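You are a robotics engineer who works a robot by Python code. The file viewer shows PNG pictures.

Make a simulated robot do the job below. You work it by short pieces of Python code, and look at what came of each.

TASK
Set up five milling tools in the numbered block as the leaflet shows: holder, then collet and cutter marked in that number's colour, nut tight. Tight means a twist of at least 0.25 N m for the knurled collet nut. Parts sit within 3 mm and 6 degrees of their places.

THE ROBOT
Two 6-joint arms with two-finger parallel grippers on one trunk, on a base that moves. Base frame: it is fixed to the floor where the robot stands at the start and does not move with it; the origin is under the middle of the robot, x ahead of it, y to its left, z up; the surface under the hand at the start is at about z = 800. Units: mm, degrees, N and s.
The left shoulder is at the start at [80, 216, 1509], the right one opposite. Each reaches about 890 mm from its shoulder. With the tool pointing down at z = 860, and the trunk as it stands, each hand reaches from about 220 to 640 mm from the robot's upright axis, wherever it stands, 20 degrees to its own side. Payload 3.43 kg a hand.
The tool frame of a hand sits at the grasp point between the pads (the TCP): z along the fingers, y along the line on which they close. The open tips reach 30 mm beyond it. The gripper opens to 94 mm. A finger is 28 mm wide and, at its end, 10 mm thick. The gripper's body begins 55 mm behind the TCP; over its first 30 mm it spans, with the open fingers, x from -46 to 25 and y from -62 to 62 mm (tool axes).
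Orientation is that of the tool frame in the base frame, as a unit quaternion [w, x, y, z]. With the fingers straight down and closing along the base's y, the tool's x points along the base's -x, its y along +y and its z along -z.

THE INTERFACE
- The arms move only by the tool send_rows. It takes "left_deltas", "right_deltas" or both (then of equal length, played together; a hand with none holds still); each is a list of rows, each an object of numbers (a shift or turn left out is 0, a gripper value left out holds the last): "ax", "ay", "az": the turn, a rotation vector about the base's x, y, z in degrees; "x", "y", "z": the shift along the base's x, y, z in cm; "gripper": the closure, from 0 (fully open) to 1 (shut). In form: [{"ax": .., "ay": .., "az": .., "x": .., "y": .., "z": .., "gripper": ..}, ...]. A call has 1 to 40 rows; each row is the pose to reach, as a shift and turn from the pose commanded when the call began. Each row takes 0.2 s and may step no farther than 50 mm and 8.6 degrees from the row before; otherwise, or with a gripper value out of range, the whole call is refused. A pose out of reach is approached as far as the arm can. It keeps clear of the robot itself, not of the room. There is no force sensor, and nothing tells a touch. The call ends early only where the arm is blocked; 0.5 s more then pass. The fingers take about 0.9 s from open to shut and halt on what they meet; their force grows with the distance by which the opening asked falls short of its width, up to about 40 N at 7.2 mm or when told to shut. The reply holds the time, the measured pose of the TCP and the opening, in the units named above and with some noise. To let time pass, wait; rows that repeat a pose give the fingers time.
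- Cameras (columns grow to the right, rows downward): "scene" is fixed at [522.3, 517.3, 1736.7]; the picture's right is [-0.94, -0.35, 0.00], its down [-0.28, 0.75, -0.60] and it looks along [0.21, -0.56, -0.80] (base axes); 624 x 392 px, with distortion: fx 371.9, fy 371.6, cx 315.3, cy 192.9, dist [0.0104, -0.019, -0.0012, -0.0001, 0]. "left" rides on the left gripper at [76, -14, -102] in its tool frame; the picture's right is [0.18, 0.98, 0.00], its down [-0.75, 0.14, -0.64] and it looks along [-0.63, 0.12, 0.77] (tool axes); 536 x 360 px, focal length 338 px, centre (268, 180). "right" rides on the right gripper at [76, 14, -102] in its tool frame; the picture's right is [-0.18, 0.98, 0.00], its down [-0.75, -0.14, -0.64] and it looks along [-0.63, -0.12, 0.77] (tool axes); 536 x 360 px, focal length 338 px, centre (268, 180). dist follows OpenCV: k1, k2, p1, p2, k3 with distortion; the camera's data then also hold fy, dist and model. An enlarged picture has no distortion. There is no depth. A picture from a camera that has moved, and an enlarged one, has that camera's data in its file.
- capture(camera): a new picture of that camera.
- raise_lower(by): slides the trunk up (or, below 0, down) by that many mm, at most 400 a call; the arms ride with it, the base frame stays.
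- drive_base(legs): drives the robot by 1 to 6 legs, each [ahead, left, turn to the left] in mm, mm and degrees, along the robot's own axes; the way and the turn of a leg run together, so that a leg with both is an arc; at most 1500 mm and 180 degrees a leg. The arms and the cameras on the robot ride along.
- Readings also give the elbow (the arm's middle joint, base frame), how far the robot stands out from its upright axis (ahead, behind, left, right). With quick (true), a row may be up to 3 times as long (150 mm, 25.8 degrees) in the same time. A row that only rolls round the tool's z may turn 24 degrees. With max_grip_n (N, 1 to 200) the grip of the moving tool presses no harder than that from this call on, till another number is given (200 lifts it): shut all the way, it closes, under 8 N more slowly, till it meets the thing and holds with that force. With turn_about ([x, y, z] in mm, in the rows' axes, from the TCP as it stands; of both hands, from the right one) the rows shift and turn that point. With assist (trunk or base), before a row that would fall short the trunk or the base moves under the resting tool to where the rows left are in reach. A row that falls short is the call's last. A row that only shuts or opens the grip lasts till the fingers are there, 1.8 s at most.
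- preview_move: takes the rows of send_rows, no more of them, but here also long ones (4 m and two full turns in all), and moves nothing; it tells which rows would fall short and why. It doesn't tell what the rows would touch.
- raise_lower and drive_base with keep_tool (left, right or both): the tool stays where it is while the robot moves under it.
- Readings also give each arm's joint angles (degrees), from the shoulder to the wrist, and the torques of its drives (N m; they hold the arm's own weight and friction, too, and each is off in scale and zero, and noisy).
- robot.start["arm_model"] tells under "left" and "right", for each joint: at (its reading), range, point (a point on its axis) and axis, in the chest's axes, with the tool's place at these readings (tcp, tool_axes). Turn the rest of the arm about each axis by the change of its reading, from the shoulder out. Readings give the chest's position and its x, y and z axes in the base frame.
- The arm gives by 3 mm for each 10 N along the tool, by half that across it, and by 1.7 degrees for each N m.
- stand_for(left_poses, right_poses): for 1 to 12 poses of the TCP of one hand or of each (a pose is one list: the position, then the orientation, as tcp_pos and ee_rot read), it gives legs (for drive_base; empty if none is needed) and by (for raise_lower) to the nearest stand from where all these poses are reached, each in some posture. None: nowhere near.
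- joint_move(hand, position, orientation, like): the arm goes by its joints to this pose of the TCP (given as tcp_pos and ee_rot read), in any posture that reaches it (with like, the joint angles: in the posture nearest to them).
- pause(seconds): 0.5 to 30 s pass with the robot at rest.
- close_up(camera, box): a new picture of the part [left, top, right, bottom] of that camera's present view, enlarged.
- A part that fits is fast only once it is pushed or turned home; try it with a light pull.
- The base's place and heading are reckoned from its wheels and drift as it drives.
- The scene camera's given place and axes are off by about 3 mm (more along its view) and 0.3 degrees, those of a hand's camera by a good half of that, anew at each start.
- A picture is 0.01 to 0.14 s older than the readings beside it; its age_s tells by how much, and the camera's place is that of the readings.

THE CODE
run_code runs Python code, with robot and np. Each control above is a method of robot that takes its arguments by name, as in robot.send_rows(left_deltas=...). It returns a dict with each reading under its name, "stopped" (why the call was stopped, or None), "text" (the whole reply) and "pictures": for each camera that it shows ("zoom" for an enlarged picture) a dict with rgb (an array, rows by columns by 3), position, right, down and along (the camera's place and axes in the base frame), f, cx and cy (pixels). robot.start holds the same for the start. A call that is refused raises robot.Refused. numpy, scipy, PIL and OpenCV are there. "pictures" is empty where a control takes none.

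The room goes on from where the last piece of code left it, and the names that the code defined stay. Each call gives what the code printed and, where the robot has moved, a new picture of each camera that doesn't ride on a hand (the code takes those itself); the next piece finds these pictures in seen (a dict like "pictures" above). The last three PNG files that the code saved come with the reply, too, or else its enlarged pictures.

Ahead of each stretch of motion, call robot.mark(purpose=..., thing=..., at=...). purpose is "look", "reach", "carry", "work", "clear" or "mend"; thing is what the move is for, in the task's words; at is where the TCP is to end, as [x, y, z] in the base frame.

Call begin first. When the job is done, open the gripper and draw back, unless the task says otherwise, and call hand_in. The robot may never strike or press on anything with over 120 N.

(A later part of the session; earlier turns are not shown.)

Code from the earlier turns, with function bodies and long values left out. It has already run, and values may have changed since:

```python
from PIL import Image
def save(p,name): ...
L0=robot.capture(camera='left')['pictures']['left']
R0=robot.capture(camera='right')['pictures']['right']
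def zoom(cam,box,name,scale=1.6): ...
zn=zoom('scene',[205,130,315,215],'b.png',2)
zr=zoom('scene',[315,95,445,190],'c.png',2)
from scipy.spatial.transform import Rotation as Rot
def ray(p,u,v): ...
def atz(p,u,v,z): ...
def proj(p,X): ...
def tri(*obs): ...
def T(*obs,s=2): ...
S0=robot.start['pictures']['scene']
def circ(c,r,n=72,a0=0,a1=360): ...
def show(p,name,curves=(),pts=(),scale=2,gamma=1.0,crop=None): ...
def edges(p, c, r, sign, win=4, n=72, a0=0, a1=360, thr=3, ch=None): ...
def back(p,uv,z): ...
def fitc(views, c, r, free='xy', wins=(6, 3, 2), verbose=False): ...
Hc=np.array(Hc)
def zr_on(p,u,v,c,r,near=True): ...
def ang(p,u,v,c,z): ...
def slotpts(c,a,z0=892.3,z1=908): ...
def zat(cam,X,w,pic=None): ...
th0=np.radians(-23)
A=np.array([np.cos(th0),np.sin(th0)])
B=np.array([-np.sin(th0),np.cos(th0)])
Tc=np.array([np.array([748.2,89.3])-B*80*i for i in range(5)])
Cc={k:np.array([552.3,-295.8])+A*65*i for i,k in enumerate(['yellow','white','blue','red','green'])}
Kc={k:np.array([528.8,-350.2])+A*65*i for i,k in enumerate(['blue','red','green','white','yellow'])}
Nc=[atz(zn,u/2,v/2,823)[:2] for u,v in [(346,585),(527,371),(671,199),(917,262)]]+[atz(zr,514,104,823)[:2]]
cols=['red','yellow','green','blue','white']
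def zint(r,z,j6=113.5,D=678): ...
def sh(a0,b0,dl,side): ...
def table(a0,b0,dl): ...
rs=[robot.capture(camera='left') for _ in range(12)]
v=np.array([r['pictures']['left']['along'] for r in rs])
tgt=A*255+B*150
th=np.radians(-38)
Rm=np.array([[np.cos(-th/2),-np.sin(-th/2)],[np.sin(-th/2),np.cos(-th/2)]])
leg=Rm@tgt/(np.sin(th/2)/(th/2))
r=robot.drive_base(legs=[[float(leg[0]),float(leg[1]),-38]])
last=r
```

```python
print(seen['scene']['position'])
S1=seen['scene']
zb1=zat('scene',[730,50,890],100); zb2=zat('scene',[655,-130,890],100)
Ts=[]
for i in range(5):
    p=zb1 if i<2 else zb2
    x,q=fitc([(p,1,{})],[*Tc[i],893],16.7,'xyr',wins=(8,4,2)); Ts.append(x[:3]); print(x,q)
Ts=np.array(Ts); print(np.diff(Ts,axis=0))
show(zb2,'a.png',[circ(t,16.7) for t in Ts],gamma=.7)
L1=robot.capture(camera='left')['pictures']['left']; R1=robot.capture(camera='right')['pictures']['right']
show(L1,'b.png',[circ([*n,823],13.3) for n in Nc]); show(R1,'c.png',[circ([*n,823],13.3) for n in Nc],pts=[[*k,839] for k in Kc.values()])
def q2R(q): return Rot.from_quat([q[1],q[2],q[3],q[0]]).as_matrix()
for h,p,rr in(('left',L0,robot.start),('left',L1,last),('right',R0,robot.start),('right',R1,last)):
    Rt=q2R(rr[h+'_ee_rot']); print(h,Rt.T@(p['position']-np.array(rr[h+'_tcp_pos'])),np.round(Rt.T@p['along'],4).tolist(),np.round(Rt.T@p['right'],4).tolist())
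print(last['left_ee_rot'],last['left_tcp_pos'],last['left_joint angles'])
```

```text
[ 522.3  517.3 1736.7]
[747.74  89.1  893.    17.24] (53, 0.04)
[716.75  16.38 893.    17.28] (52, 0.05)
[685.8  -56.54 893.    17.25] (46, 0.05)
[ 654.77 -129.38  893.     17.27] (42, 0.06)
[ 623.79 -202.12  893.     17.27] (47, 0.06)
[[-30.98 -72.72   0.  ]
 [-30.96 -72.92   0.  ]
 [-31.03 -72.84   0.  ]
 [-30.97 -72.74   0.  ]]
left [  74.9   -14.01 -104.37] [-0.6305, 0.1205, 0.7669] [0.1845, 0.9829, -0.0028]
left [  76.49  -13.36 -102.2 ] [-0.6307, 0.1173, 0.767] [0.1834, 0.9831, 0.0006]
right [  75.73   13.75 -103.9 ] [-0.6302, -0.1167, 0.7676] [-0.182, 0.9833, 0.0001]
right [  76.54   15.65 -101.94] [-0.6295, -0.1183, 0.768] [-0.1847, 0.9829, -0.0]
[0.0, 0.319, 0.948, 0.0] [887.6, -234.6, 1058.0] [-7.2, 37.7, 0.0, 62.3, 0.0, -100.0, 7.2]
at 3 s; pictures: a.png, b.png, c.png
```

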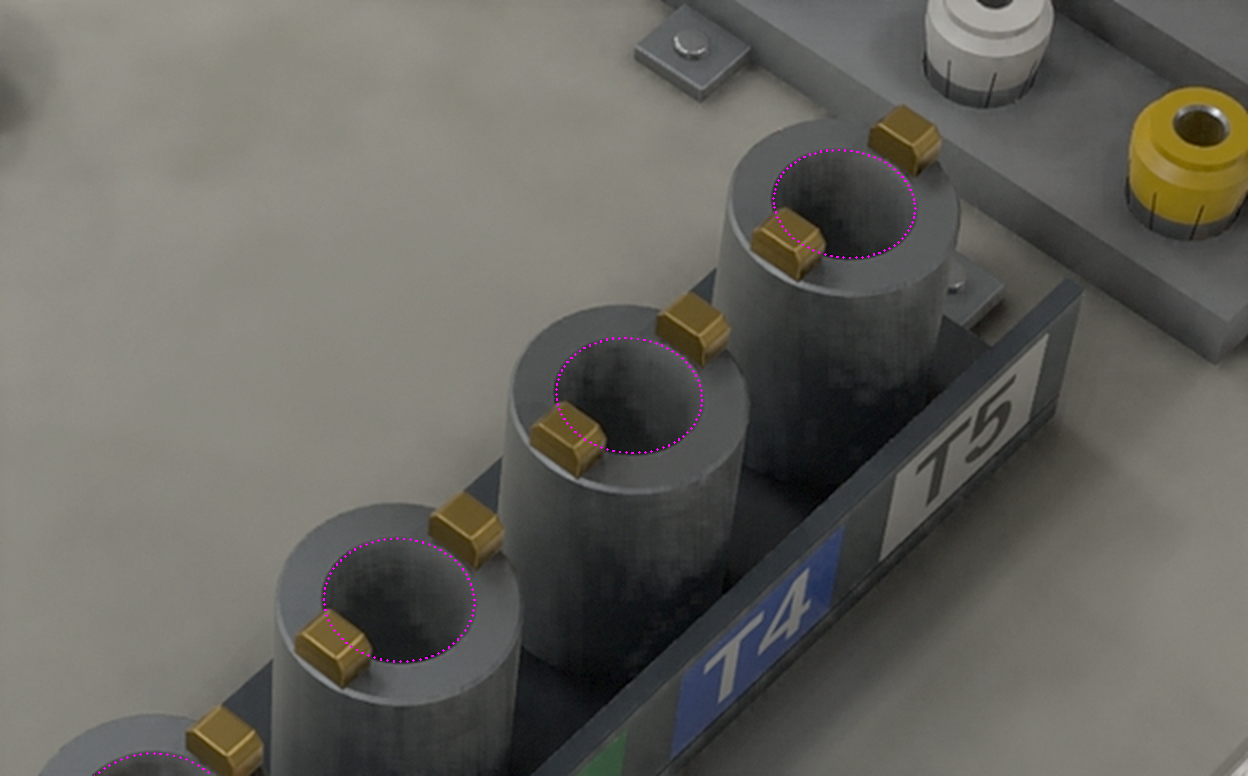

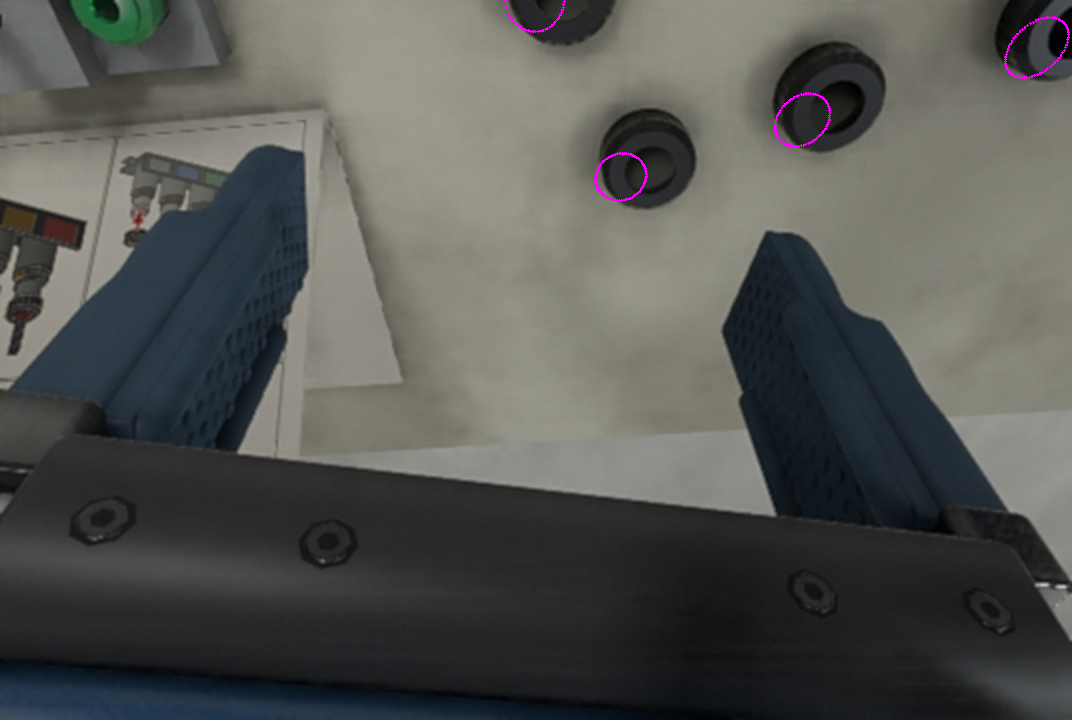

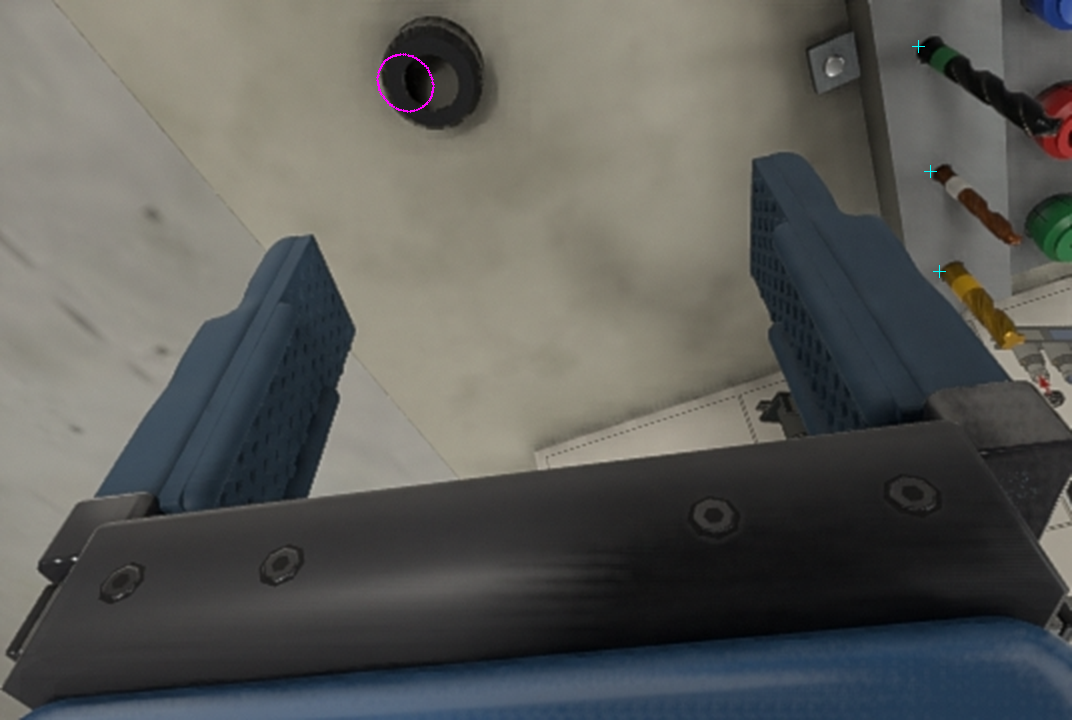

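```python
def zpx(cam,u,v,w):
    Wd,H=(624,392) if cam=='scene' else (536,360); h=w*H/Wd
    l=int(np.clip(u-w/2,0,Wd-w)); t=int(np.clip(v-h/2,0,H-h))
    return robot.close_up(camera=cam,box=[l,t,int(l+w),int(t+h)])['pictures']['zoom']
NW=[]
for n in Nc[:4]:
    p=zat('scene',[*n,823],60); x,q=fitc([(p,1,dict(thr=1))],[*n,823],13.3,'xyr',wins=(8,4,2)); NW.append(x[:3]); print('W',x,q)
pn5=zat('scene',[*Nc[4],823],60)
obs=[]
W_=Image.new('RGB',(1608,720))
for j,(cam,pic,u,v) in enumerate([('left',L1,326,86),('left',L1,417,53),('right',R1,215,41)]):
    p=zpx(cam,u,v,100); c=atz(pic,u,v,823)
    x,q=fitc([(p,0,dict(thr=1))],c,13.3,'xy',wins=(12,5,2)); print(cam,x,q); obs.append(x[:3])
    W_.paste(show(p,None,[circ(x[:3],13.3),circ(x[:3],20.9)],scale=1,gamma=.5),(536*j,0))
pk=zpx('right',470,80,160); show(pk,'b.png',gamma=.7)
W_.save('a.png')
```

```text
W [1005.6   -30.24  823.     13.27] (72, 0.03)
W [ 990.22 -135.54  823.     13.29] (72, 0.04)
W [ 977.97 -228.4   823.     13.26] (59, 0.03)
W [ 881.24 -231.    823.     13.28] (47, 0.04)
left [ 981.5  -213.59  823.     13.3 ] (70, 0.13)
left [ 992.04 -119.35  823.     13.3 ] (67, 0.15)
right [ 498.31 -565.23  823.     13.3 ] (58, 0.03)
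at 3 s; pictures: b.png, a.png
```

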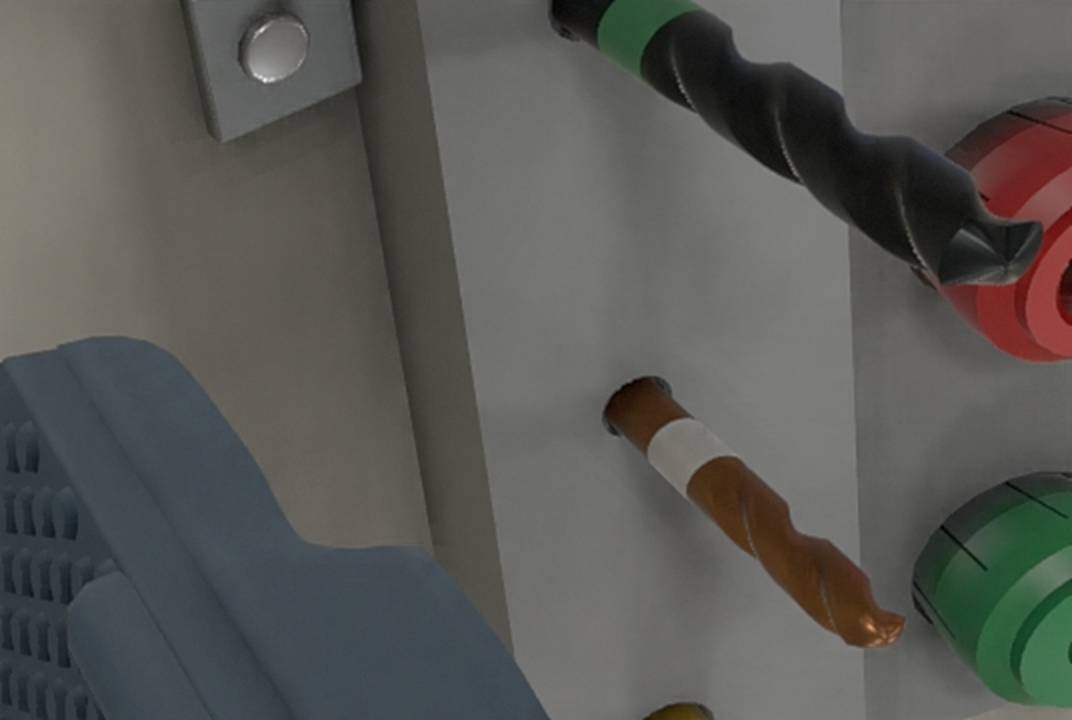

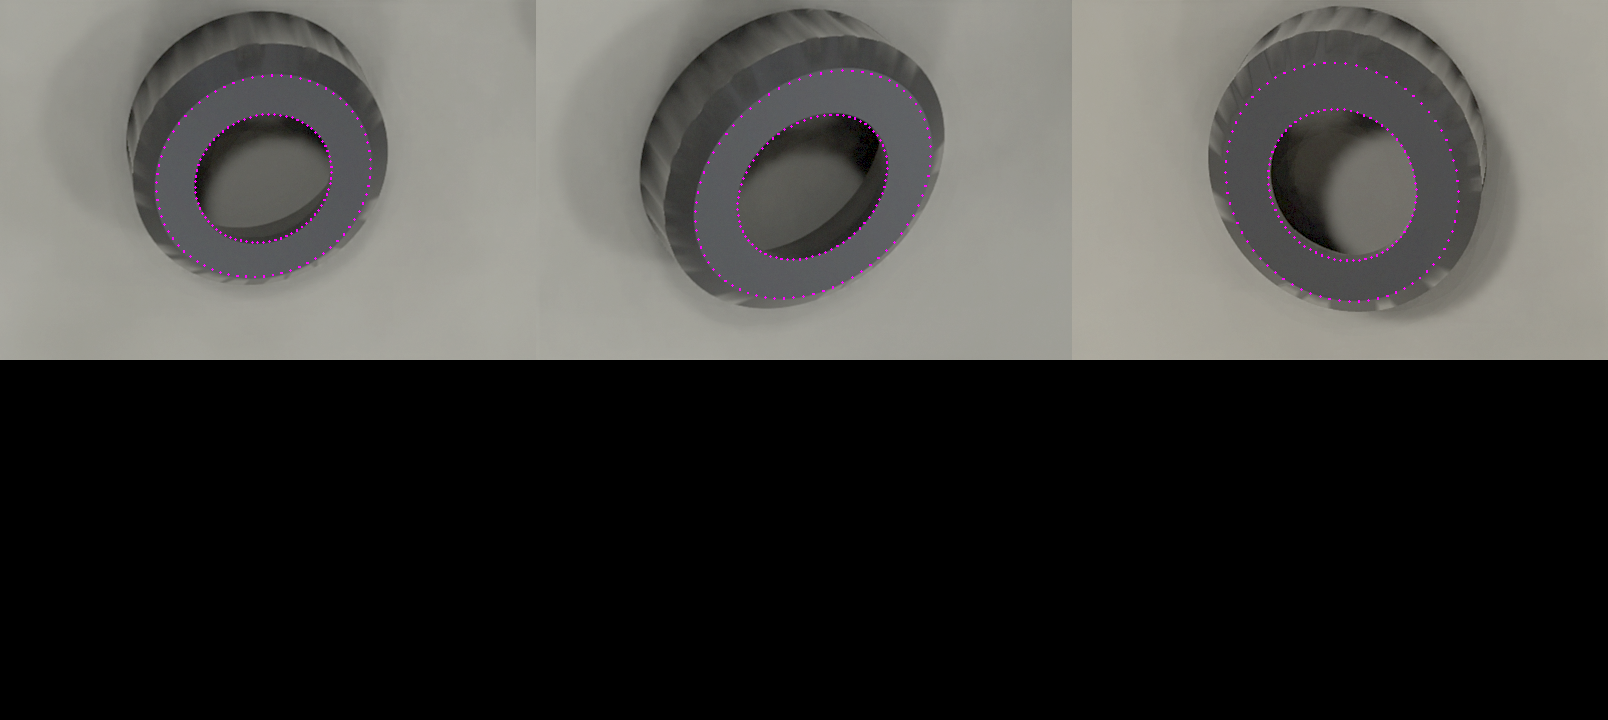

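```python
PW=[NW[2][:2],NW[1][:2],[649.1,-401.2],[709.1,-425.3],Kc['white']]
PO=[obs[0][:2],obs[1][:2],atz(pk,1004/2,258/2,930.4)[:2],atz(pk,887/2,634/2,905.8)[:2],atz(pk,637/2,407/2,839)[:2]]
def fit2(PW,PO):
    PW=np.array(PW,float);PO=np.array(PO,float); mw,mo=PW.mean(0),PO.mean(0); a=PW-mw;b=PO-mo
    t=np.arctan2((a[:,0]*b[:,1]-a[:,1]*b[:,0]).sum(),(a*b).sum()); M=np.array([[np.cos(t),-np.sin(t)],[np.sin(t),np.cos(t)]])
    d=mo-M@mw; return M,d,np.degrees(t),PO-(PW@M.T+d)
M_,d_,dth,res=fit2(PW,PO); print(dth,d_,res)
def W2O(p):
    p=np.array(p,float); p[:2]=M_@p[:2]+d_; return p
print(W2O(Nc[4]),obs[2]); print([W2O(h) for h in Hc]); print([W2O(t) for t in Ts])
Rdown=np.diag([-1.,1,-1])
def RR(yaw,tilt=0): return Rot.from_euler('z',yaw,degrees=True).as_matrix()@Rot.from_euler('y',-tilt,degrees=True).as_matrix()@Rdown
print(RR(0,10)[:,2])
cmd={'left':(np.array([887.3,-234.9,1058.2]),RR(-37.2)),'right':(np.array([515.3,-510.3,1058.2]),RR(-37.2))}
grip={'left':0.,'right':0.}
def gw(w): return float(np.clip(1-w/94,0,1))
from scipy.interpolate import PchipInterpolator
def path(hand,wps,start=None,vmax=40,wmax=7.5):
    """wps: list of dict(p=,R=,g=,v=mm per row,w=deg per row). Smooth path through them."""
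    p0,R0_=cmd[hand] if start is None else start
    P=[np.array(p0)];Q=[R0_];G=[grip[hand]];t=[0.]
    for w in wps:
        p=np.array(w.get('p',P[-1]),float);R=w.get('R',Q[-1]);g=w.get('g',G[-1])
        dt=max(np.linalg.norm(p-P[-1])/w.get('v',vmax),np.degrees(Rot.from_matrix(R@Q[-1].T).magnitude())/w.get('w',wmax),w.get('n',0),0.3)
        P.append(p);Q.append(R);G.append(g);t.append(t[-1]+dt)
    RV=[Rot.from_matrix(R@R0_.T).as_rotvec(degrees=True) for R in Q]
    X=np.c_[np.array(P)-p0,RV,G]; t=np.array(t)
    f=PchipInterpolator(t,X) if len(t)>2 else (lambda s: np.outer(s/t[-1],X[1])+np.outer(1-s/t[-1],X[0]))
    ss=np.linspace(0,t[-1],600); Y=f(ss)
    vloc=np.array([wps[min(np.searchsorted(t,s,'right')-1,len(wps)-1)].get('v',vmax) for s in ss[:-1]])
    cost=np.maximum.reduce([np.linalg.norm(np.diff(Y[:,:3],axis=0),axis=1)/np.minimum(48,vloc*1.25),np.linalg.norm(np.diff(Y[:,3:6],axis=0),axis=1)/8.3,np.diff(ss)*0.85])
    c=np.r_[0,np.cumsum(cost)]; n=int(np.ceil(c[-1]))
    return f(np.interp(np.linspace(0,c[-1],n+1)[1:],c,ss))
def rows(Y): return [dict(x=float(y[0]/10),y=float(y[1]/10),z=float(y[2]/10),ax=float(y[3]),ay=float(y[4]),az=float(y[5]),gripper=float(np.clip(y[6],0,1))) for y in Y]
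def meas(hand,r=None):
    r=r or last; return np.array(r[hand+'_tcp_pos']),q2R(r[hand+'_ee_rot'])
log=[]
def send(Ys,quiet=False,**kw):
    global last
    n=max(len(Y) for Y in Ys.values())
    Ys={h:np.vstack([Y]+[Y[-1:]]*(n-len(Y))) for h,Y in Ys.items()}
    r=robot.send_rows(**{h+'_deltas':rows(Y) for h,Y in Ys.items()},**kw); last=r
    for h,Y in Ys.items():
        p,R=cmd[h]; cmd[h]=(p+Y[-1,:3],Rot.from_rotvec(Y[-1,3:6],degrees=True).as_matrix()@R); grip[h]=float(Y[-1,6])
        pm,Rm=meas(h); e=pm-cmd[h][0]; er=Rot.from_matrix(Rm@cmd[h][1].T).as_rotvec(degrees=True)
        log.append((h,cmd[h],r))
        if not quiet: print(h,n,'rows t',r['clock'],'cmd',cmd[h][0],'err',e,er,'w',r[h+'_gripper_width'],'\n   q',r[h+'_joint angles'],'tq',r[h+'_joint torques'],'Z',r['chest position'][2])
    if r['stopped']: print('STOPPED',r['stopped'])
    return r
def go(hand,wps,**kw): return send({hand:path(hand,wps)},**kw)
def prev(hand,wps):
    r=robot.preview_move(**{hand+'_deltas':rows(path(hand,wps))}); print(r['text'])
h=W2O(Hc[0])
prev('left',[dict(p=[h[0],h[1],1010],R=RR(0,8))])
h=W2O(Hc[4])
prev('left',[dict(p=[h[0],h[1],1010],R=RR(0,8)),dict(p=[h[0],h[1],943])])
```

```text
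1.6125412931826342 [ -4.49 -14.53] [[ 1.98  1.73]
 [ 2.88  2.8 ]
 [-0.9  -0.41]
 [-1.84 -2.32]
 [-2.13 -1.8 ]]
[ 500.69 -574.02] [ 498.31 -565.23  823.  ]
[array([754.99, 270.  , 947.  ]), array([825.25, 242.52, 947.  ]), array([895.59, 214.98, 947.  ]), array([965.84, 187.51, 947.  ]), array([1036.04,  160.06,  947.  ])]
[array([740.44,  95.58, 893.  ]), array([711.52,  22.02, 893.  ]), array([682.63, -51.74, 893.  ]), array([ 653.66, -125.43,  893.  ]), array([ 624.75, -199.01,  893.  ])]
[ 0.17  0.   -0.98]
left hand would fall short: row 12 (row 12: the arm would meet the robot's body; short by 27.0 mm and 2.0 degrees; the last pose is in reach with the trunk moved by -50.0 mm; with assist the robot looks for a place from which the rows are in reach)
every row is in reach
at 3 s; pictures: scene
```

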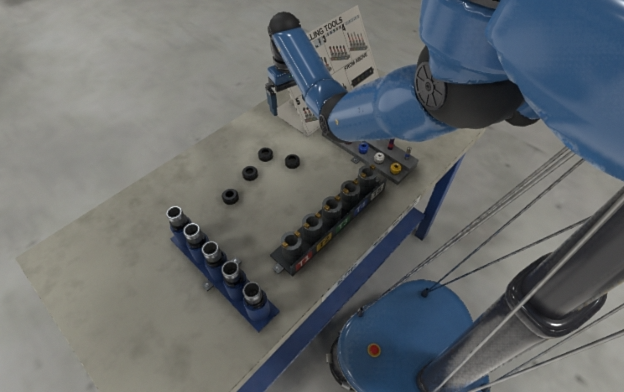

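```python
def pv(hand,poses):
    p0,R0_=cmd[hand]
    Y=[np.r_[np.array(p)-p0,Rot.from_matrix(R@R0_.T).as_rotvec(degrees=True),grip[hand]] for p,R in poses]
    t=robot.preview_move(**{hand+'_deltas':rows(Y)})['text']
    return 'ok' if t.startswith('every') else t[26:150]
HO=np.array([W2O(h) for h in Hc]); TO=np.array([W2O(t) for t in Ts])
for i in (0,1):
  for yaw in (-20,10):
    for tilt in (0,4):
      for z in (942,1000,1030):
        print('H',i+1,yaw,tilt,z,pv('left',[([900,100,1020],RR(-20)),([*HO[i][:2],z],RR(yaw,tilt))]))
for i in (0,1,2):
    for tilt,z in ((0,943),(0,968),(0,1035),(5,1035),(10,1075)):
        print('T',i+1,tilt,z,pv('left',[([900,0,1020],RR(-20)),([*TO[i][:2],z],RR(-30,tilt))]))
```

```text
H 1 -20 0 942 ok
H 1 -20 0 1000 ok
H 1 -20 0 1030 ok
H 1 -20 4 942 ok
H 1 -20 4 1000 ok
H 1 -20 4 1030 ok
H 1 10 0 942 ok
H 1 10 0 1000 ok
H 1 10 0 1030 ok
H 1 10 4 942 ok
H 1 10 4 1000 ok
H 1 10 4 1030 ok
H 2 -20 0 942 ok
H 2 -20 0 1000 ok
H 2 -20 0 1030 ok
H 2 -20 4 942 ok
H 2 -20 4 1000 ok
H 2 -20 4 1030 ok
H 2 10 0 942 ok
H 2 10 0 1000 ok
H 2 10 0 1030 ok
H 2 10 4 942 ok
H 2 10 4 1000 ok
H 2 10 4 1030 ok
T 1 0 943 ok
T 1 0 968 ok
T 1 0 1035 ok
T 1 5 1035 ok
T 1 10 1075 ok
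T 2 0 943 ok
T 2 0 968 ok
T 2 0 1035 ok
T 2 5 1035 ok
T 2 10 1075 ok
T 3 0 943 ok
T 3 0 968 ok
T 3 0 1035 ok
T 3 5 1035 ok
T 3 10 1075 ok
at 3 s; pictures: scene
```

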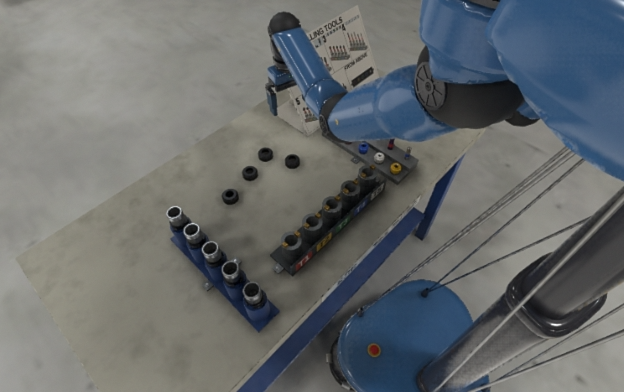

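```python
fl1=zpx('left',140,115,150); fl2=zpx('left',385,150,150)
show(fl1,'a.png',gamma=.6); show(fl2,'b.png',gamma=.6)
```

```text
at 3 s; pictures: a.png, b.png
```

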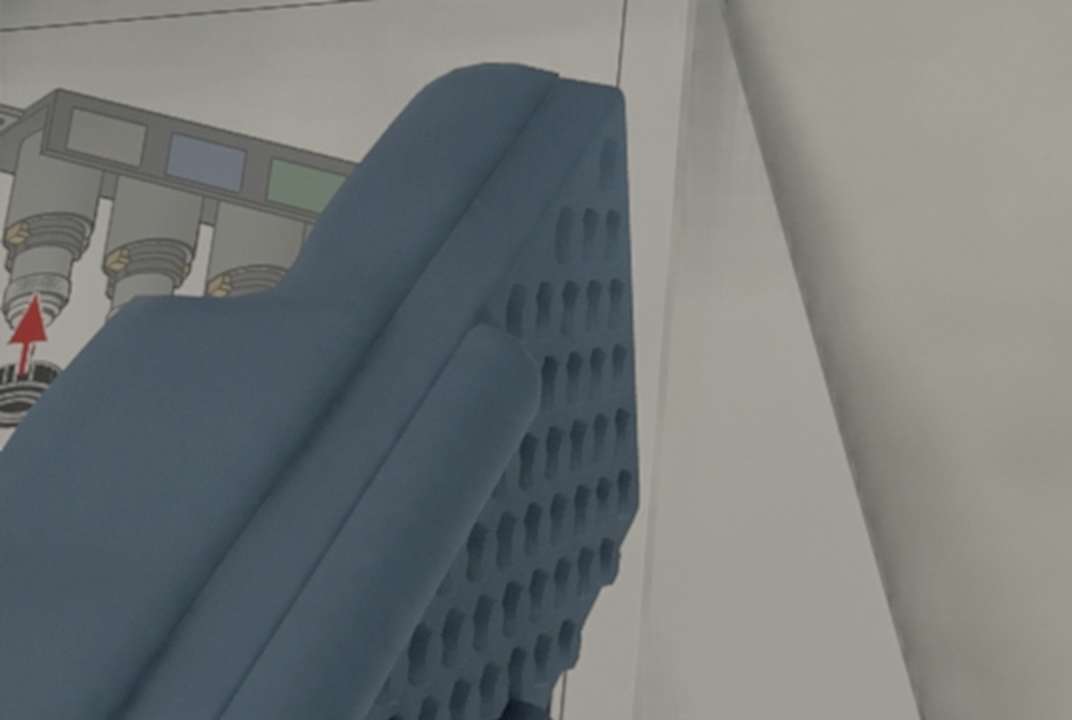

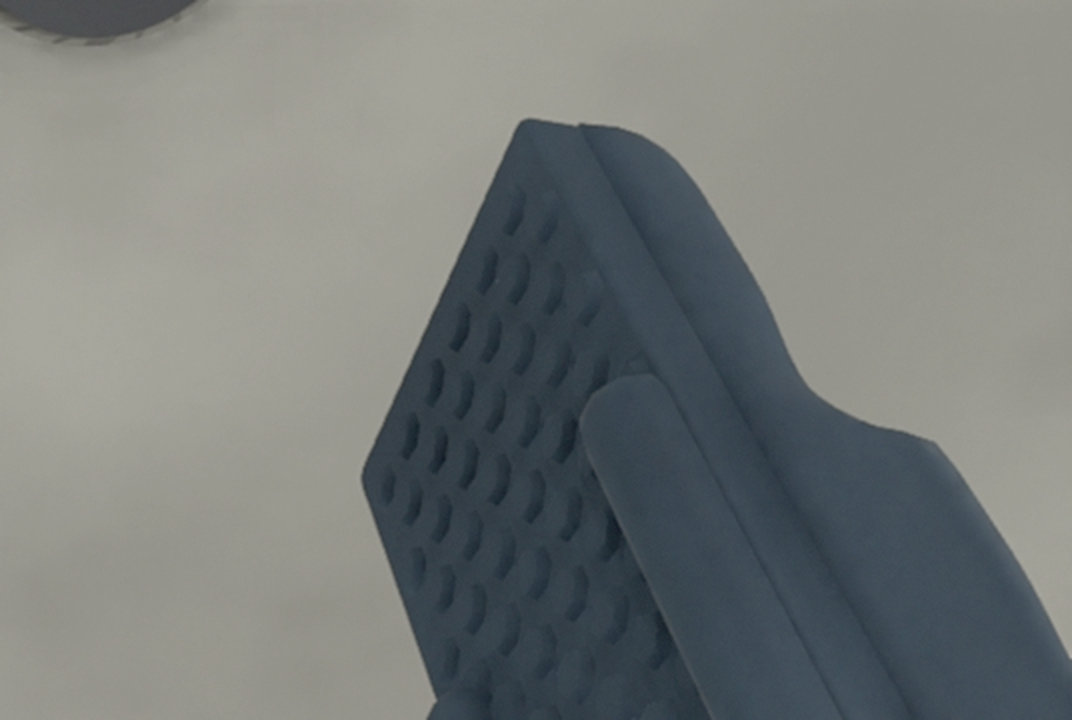

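```python
def nomcam(hand):
    s=1 if hand=='left' else -1
    al=np.array([-0.6302,s*0.1178,0.7674]); al/=np.linalg.norm(al)
    rt=np.array([s*0.1837,0.983,0]); rt-=al*(al@rt); rt/=np.linalg.norm(rt)
    return np.array([76,-s*14,-102.]),np.c_[rt,np.cross(al,rt),al]
CAM={h:nomcam(h) for h in('left','right')}
def repose(p,hand,pose):
    c,Rc=CAM[hand]; P,R=pose; q=dict(p); M=R@Rc
    q.update(position=P+R@c,right=M[:,0],down=M[:,1],along=M[:,2]); return q
I0=(np.zeros(3),np.eye(3))
def pair(hand,p1,uv1,p2,uv2,w):
    o,d1=ray(repose(p1,hand,I0),uv1[0]/2,uv1[1]/2); o,d2=ray(repose(p2,hand,I0),uv2[0]/2,uv2[1]/2)
    t,res,_,_=np.linalg.lstsq(np.c_[-d1,d2],[0,w,0],rcond=None)
    return o+d1*t[0],o+d2*t[1]
print(pair('left',fl1,(624,88),fl2,(521,118),94)); print(pair('left',fl1,(639,513),fl2,(361,479),94))
print(pair('left',fl1,(559,74),fl2,(580,124),101))
print(pair('left',fl1,(133,296),fl2,(936,442),128))
fr1=zpx('right',150,150,150); fr2=zpx('right',395,115,150)
show(fr1,'a.png',gamma=.6); show(fr2,'b.png',gamma=.6)
```

```text
(array([ 16.05, -48.07,  23.48]), array([16.32, 45.93, 23.61]))
(array([-10.95, -47.91,  23.04]), array([-10.45,  46.09,  23.38]))
(array([ 16.19, -51.48,  23.51]), array([16.55, 49.52, 23.68]))
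(array([ 13.  , -64.29,  -0.26]), array([13.5 , 63.71,  0.05]))
at 3 s; pictures: a.png, b.png
```

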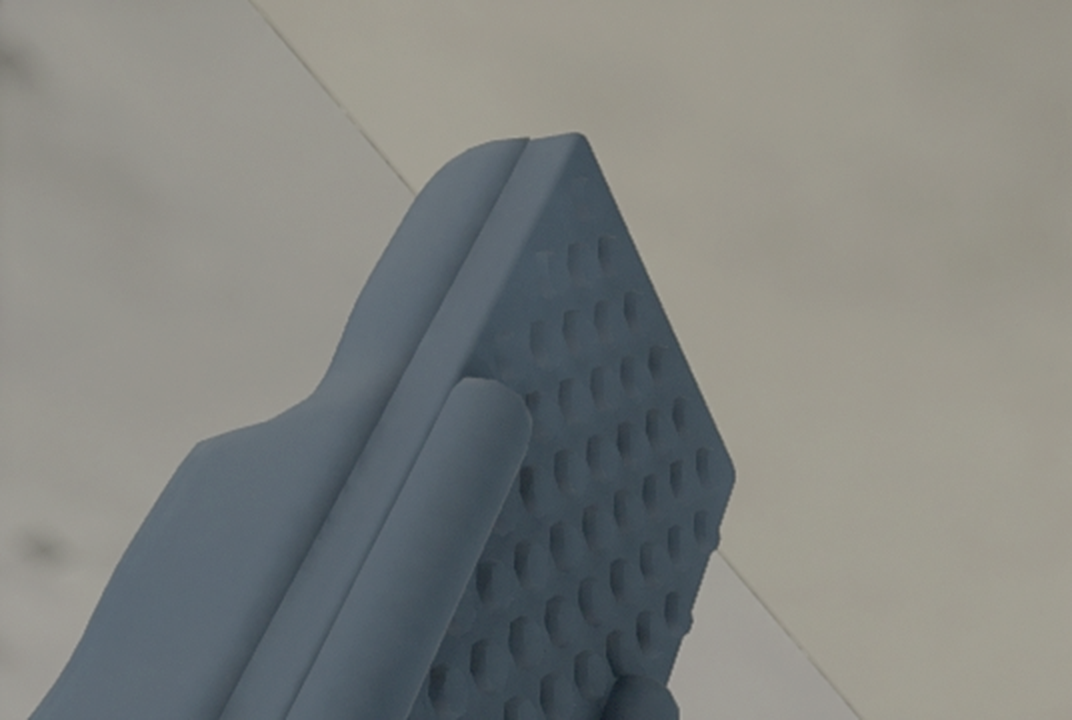

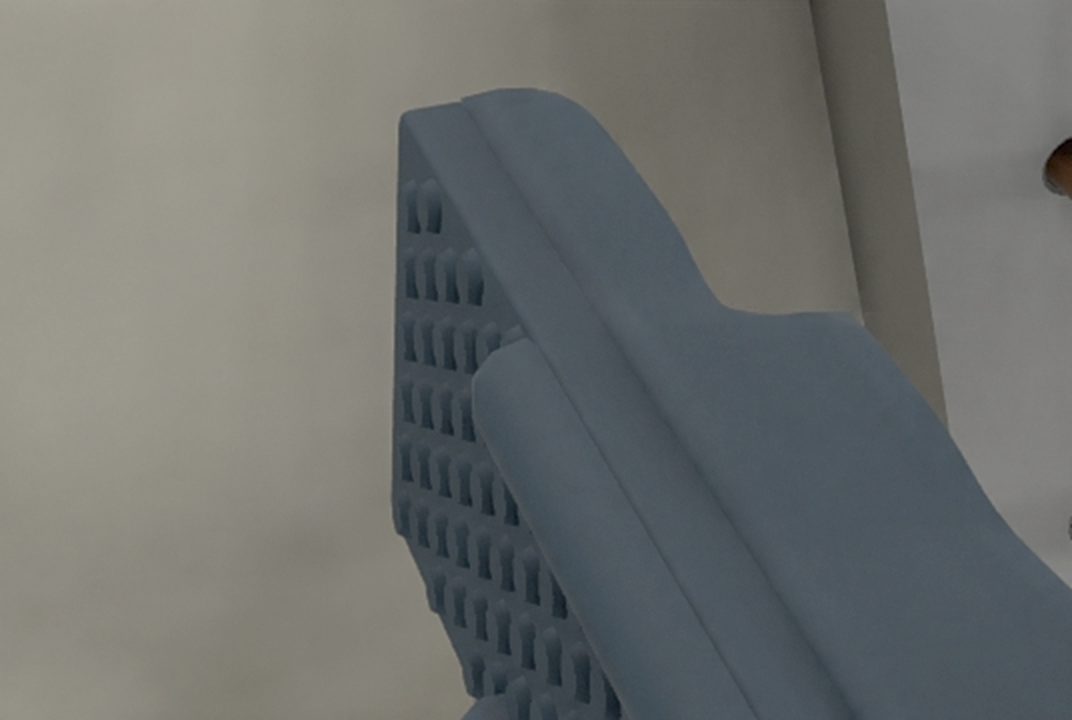

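```python
print(pair('left',fl1,(624,88),fl2,(521,118),98.3)); print(pair('left',fl1,(639,513),fl2,(361,479),98.3))
print(pair('right',fr1,(583,133),fr2,(400,114),98.6)); print(pair('right',fr1,(736,477),fr2,(392,528),98.6))
robot.mark(purpose='reach',thing='holder',at=[*map(float,HO[4][:2]),942])
h=HO[4]
r=go('left',[dict(p=[h[0],h[1],1005],R=RR(-21.5),g=gw(60))])
```

```text
(array([ 13.31, -49.63,  29.22]), array([13.59, 48.67, 29.35]))
(array([-14.93, -49.46,  28.76]), array([-14.41,  48.84,  29.12]))
(array([  9.38, -50.46,  35.47]), array([ 9.3 , 48.14, 35.43]))
(array([-18.9 , -50.59,  35.54]), array([-19.81,  47.99,  34.9 ]))
left 10 rows t 6.0 cmd [1036.04  160.06 1005.  ] err [5.26 0.04 2.7 ] [-0.13 -0.09  0.07] w 60.7 
   q [36.8, 35.6, 0.0, 57.0, 0.1, -92.4, -21.0] tq [-0.04, 14.07, -0.3, 5.29, -0.1, -0.12, 0.13] Z 1508.6
at 6 s; pictures: scene
```

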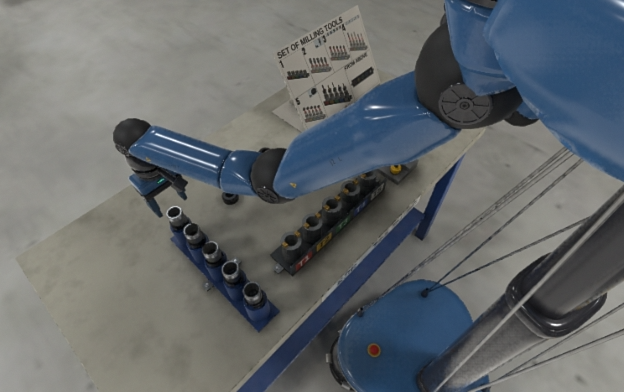

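```python
print(last['text'])
L2=robot.capture(camera='left')['pictures']['left']
P,R=meas('left'); print(R.T@(L2['position']-P))
p=zat('left',HO[4],200,L2)
x,q=fitc([(p,1,{})],HO[4],16.45,'xy',wins=(40,15,5,2)); print(x,q)
x,q=fitc([(p,1,{})],x[:3],16.45,'xyz',wins=(5,2)); print(x,q)
show(p,'a.png',[circ(x[:3],16.45)]); show(L2,'b.png',[circ(h,16.45) for h in HO])
```

```text
clock: 6.0
left_tcp_pos: [1041.3, 160.1, 1007.7]
left_ee_rot: [0.001, 0.186, 0.983, -0.001]
left_gripper_width: 60.7
left_joint angles: [36.8, 35.6, 0.0, 57.0, 0.1, -92.4, -21.0]
left_joint torques: [-0.04, 14.07, -0.3, 5.29, -0.1, -0.12, 0.13]
left_elbow: [724.1, 161.5, 1234.8]
right_tcp_pos: [516.0, -511.0, 1058.3]
right_ee_rot: [0.001, 0.319, 0.948, 0.0]
right_gripper_width: 94.2
right_joint angles: [10.9, 16.3, 0.0, 97.0, 0.0, -113.3, -10.9]
right_joint torques: [0.6, 15.18, 0.24, 5.4, -0.1, -0.2, 0.09]
right_elbow: [314.1, -283.9, 1172.5]
left joints allow a turn about the tool's z of: [150.0, -190.0]
trunk travel left (down, up): [-840.0, 0.0]
robot x, y, heading: [284.1, 39.4, -37.2]
stands out: [582.0, 379.0, 604.0, 363.0]
chest position: [287.0, 40.4, 1508.6]
chest axes: [[0.7969, -0.6041, -0.0003], [0.6041, 0.7969, 0.0003], [0.0001, -0.0004, 1.0]]
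[  75.53  -14.86 -103.85]
[1044.27  158.93  947.     16.45] (30, 0.08)
[1042.55  159.35  951.72   16.45] (72, 0.02)
at 6 s; pictures: a.png, b.png
```

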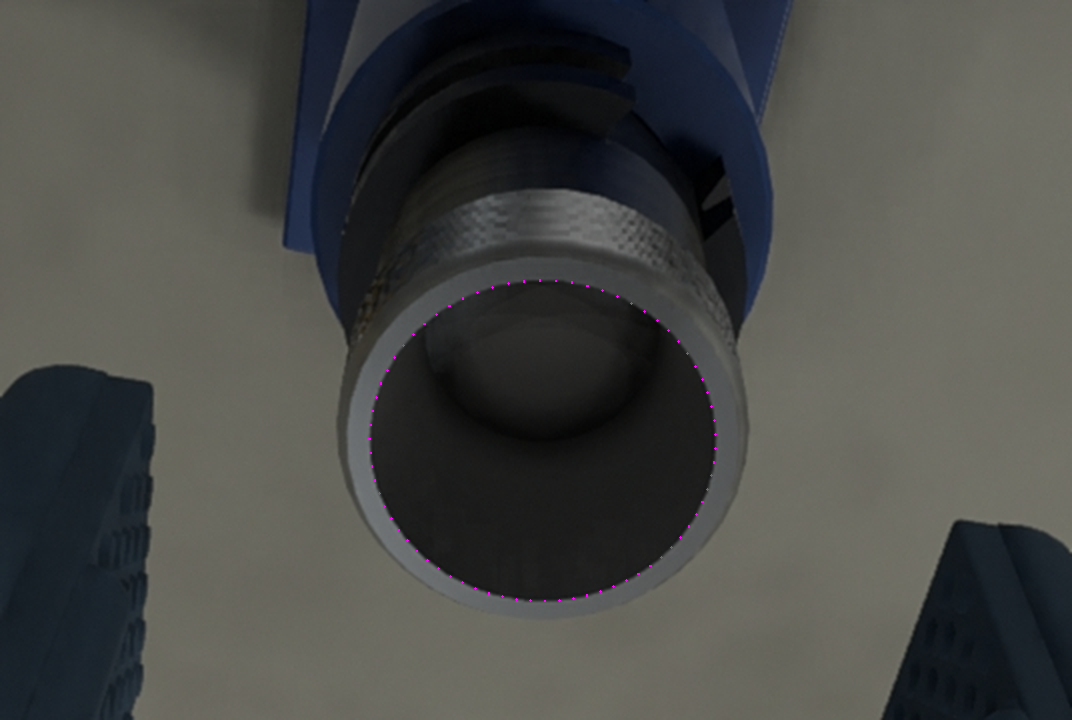

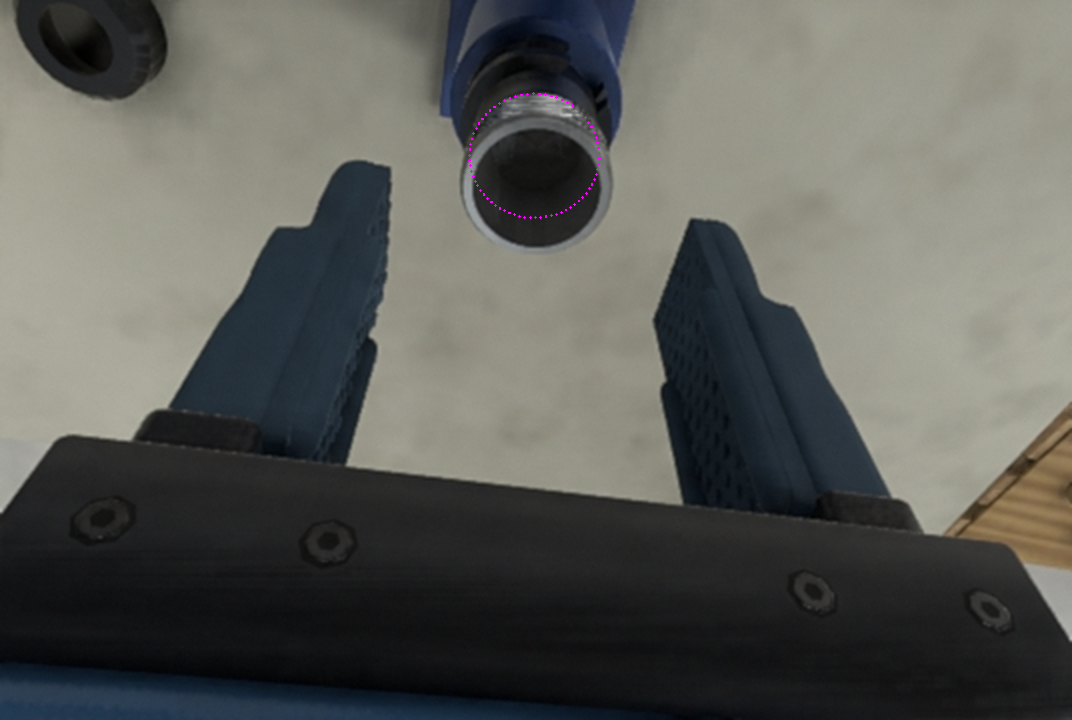

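```python
for w in (63,65,67): print(w,pair('left',p,(153,381),p,(955,519),w))
for w in (96,98,100): print(w,pair('left',fl1,(624,88),fl2,(521,118),w))
last=robot.pause(seconds=0.5)
for k in ('left_tcp_pos','left_ee_rot','left_joint angles','left_gripper_width','right_tcp_pos','chest position'): print(k,last[k])
L3=robot.capture(camera='left')['pictures']['left']; print(L3['position'],L2['position'])
p3=zat('left',HO[4],200,L2)
def intool(hand,p,guess,r,sign,free='xyz',wins=(20,8,3,2),pose=None,**kw):
    q=repose(p,hand,pose or cmd[hand])
    x,ql=fitc([(q,sign,kw)],guess,r,free,wins=wins); return x,ql,q
print(intool('left',p,[1038,159,948],16.45,1)[:2]); print(intool('left',p3,[1038,159,948],16.45,1)[:2])
```

```text
63 (array([ 14.33, -32.16,  27.55]), array([14.4 , 30.84, 27.58]))
65 (array([ 12.37, -32.73,  31.66]), array([12.45, 32.27, 31.69]))
67 (array([ 10.42, -33.31,  35.77]), array([10.49, 33.69, 35.81]))
96 (array([ 14.78, -48.79,  26.15]), array([15.05, 47.2 , 26.28]))
98 (array([ 13.5 , -49.52,  28.82]), array([13.79, 48.48, 28.95]))
100 (array([ 12.22, -50.24,  31.49]), array([12.52, 49.75, 31.62]))
left_tcp_pos [1041.5, 160.3, 1007.4]
left_ee_rot [0.001, 0.186, 0.983, -0.001]
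left_joint angles [36.7, 35.5, 0.0, 57.0, 0.0, -92.4, -21.0]
left_gripper_width 60.7
right_tcp_pos [517.3, -508.2, 1056.6]
chest position [287.3, 41.6, 1507.5]
[ 965.5  174.3 1111. ] [ 965.4  174.1 1111.4]
(array([1036.66,  160.3 ,  946.73,   16.45]), (72, 0.02))
(array([1036.66,  160.28,  947.02,   16.45]), (72, 0.02))
at 7 s; pictures: scene, 114_zoom.png
```

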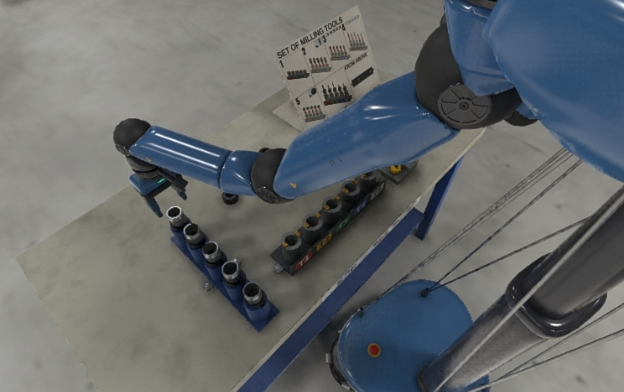

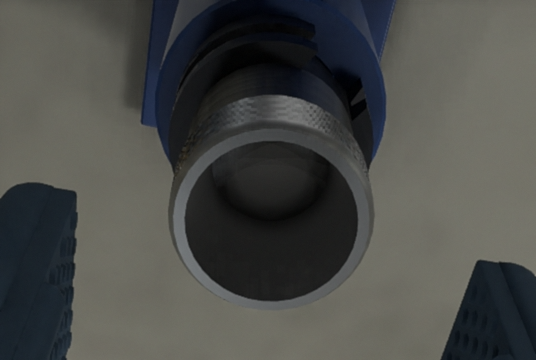

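```python
def O2W(p):
    p=np.array(p,float); p[...,:2]=(p[...,:2]-d_)@M_; return p
def fingerlines(hand,w,pose=None,zt=30,d=0.7):
    P,R=pose or cmd[hand]; o=[]
    for s in(-1,1):
        y=s*(w+d)/2
        o.append(np.c_[np.linspace(-14,14,15),np.full(15,y),np.full(15,zt)])
        for x in(-14,14): o.append(np.c_[np.full(15,x),np.full(15,y),np.linspace(zt-30,zt,15)])
    return [P+c@R.T for c in o]
ps=zat('scene',O2W([1036,160,975]),70)
show(ps,'a.png',[O2W(c) for c in fingerlines('left',60.7)]+[circ(Hc[4],16.45)],gamma=.6)
```

```text
at 7 s; pictures: a.png
```

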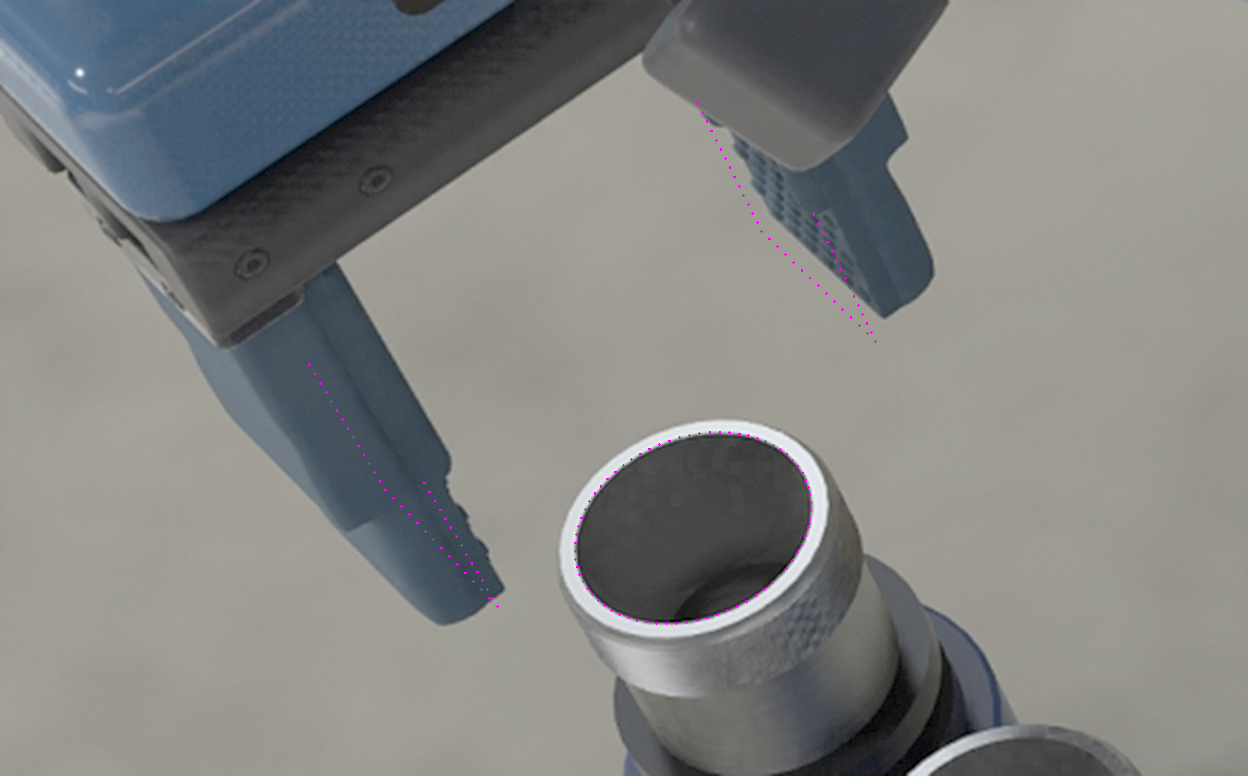

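```python
hh=np.array([1036.66,160.29,946.9]); P,R=cmd['left']
for w in (60,61.4,63,64.5,66):
    a,b=pair('left',p,(153,381),p,(955,519),w)
    o=[]
    for c in (a,b):
        X=P+R@c-hh; Xw=Hc[4]+np.r_[X[:2]@M_,X[2]]; o.append(proj(ps,Xw)[0]*2)
    print(w,(a+b)/2,o)
```

```text
60 [17.3  -1.29 21.39] [array([879.82, 315.69]), array([508.16, 576.83])]
61.4 [15.93 -0.99 24.27] [array([882.34, 320.53]), array([503.11, 587.19])]
63 [14.37 -0.66 27.56] [array([885.2 , 326.02]), array([497.37, 598.95])]
64.5 [12.9  -0.34 30.65] [array([887.86, 331.13]), array([492.02, 609.92])]
66 [11.43 -0.02 33.73] [array([890.51, 336.2 ]), array([486.7 , 620.82])]
at 7 s; pictures: none, as the robot has not moved
```

```python
CAM['left']=(nomcam('left')[0]+[-2.3,1.0,3.7],nomcam('left')[1]); CAM['right']=(nomcam('right')[0]+[1.5,0.5,-2],nomcam('right')[1])
x,ql,_=intool('left',p3,[1039,160,943],16.45,1); print(x,ql); h5=x[:3]
Y=path('left',[dict(p=[h5[0],h5[1],975],v=25),dict(p=[h5[0],h5[1],939],v=14,g=gw(54))])
Y=np.vstack([Y,Y[-1],Y[-1]]); Y[-1,6]=1
r=send({'left':Y})
def hand(h): return repose(robot.capture(camera=h)['pictures'][h],h,cmd[h])
def hz(h,X,w):
    pic=repose(dict(rgb=np.zeros((360,536,3)),f=338.1,cx=268.,cy=180.),h,cmd[h])
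    return repose(zat(h,X,w,pic),h,cmd[h])
p=hz('left',h5,240); x,q=fitc([(p,1,{})],h5,16.45,'xyz',wins=(15,5,2)); print(x,q)
show(p,'a.png',[circ(x[:3],16.45)],gamma=.7)
ps=zat('scene',Hc[4]-[0,0,20],70); show(ps,'b.png',[circ(Hc[4],16.45)],gamma=.6)
```

```text
[1039.17  160.37  943.32   16.45] (72, 0.02)
left 6 rows t 8.9 cmd [1039.17  160.37  939.  ] err [1.93 0.23 0.  ] [ 0.11 -0.02  0.3 ] w 39.7 
   q [36.8, 39.0, 0.0, 38.2, -0.1, -77.0, -20.8] tq [-0.31, 12.86, -0.58, 4.56, 0.49, -0.68, -0.04] Z 1507.5
[1035.92  159.95  950.85   16.45] (19, 0.09)
at 9 s; pictures: scene, a.png, b.png
```

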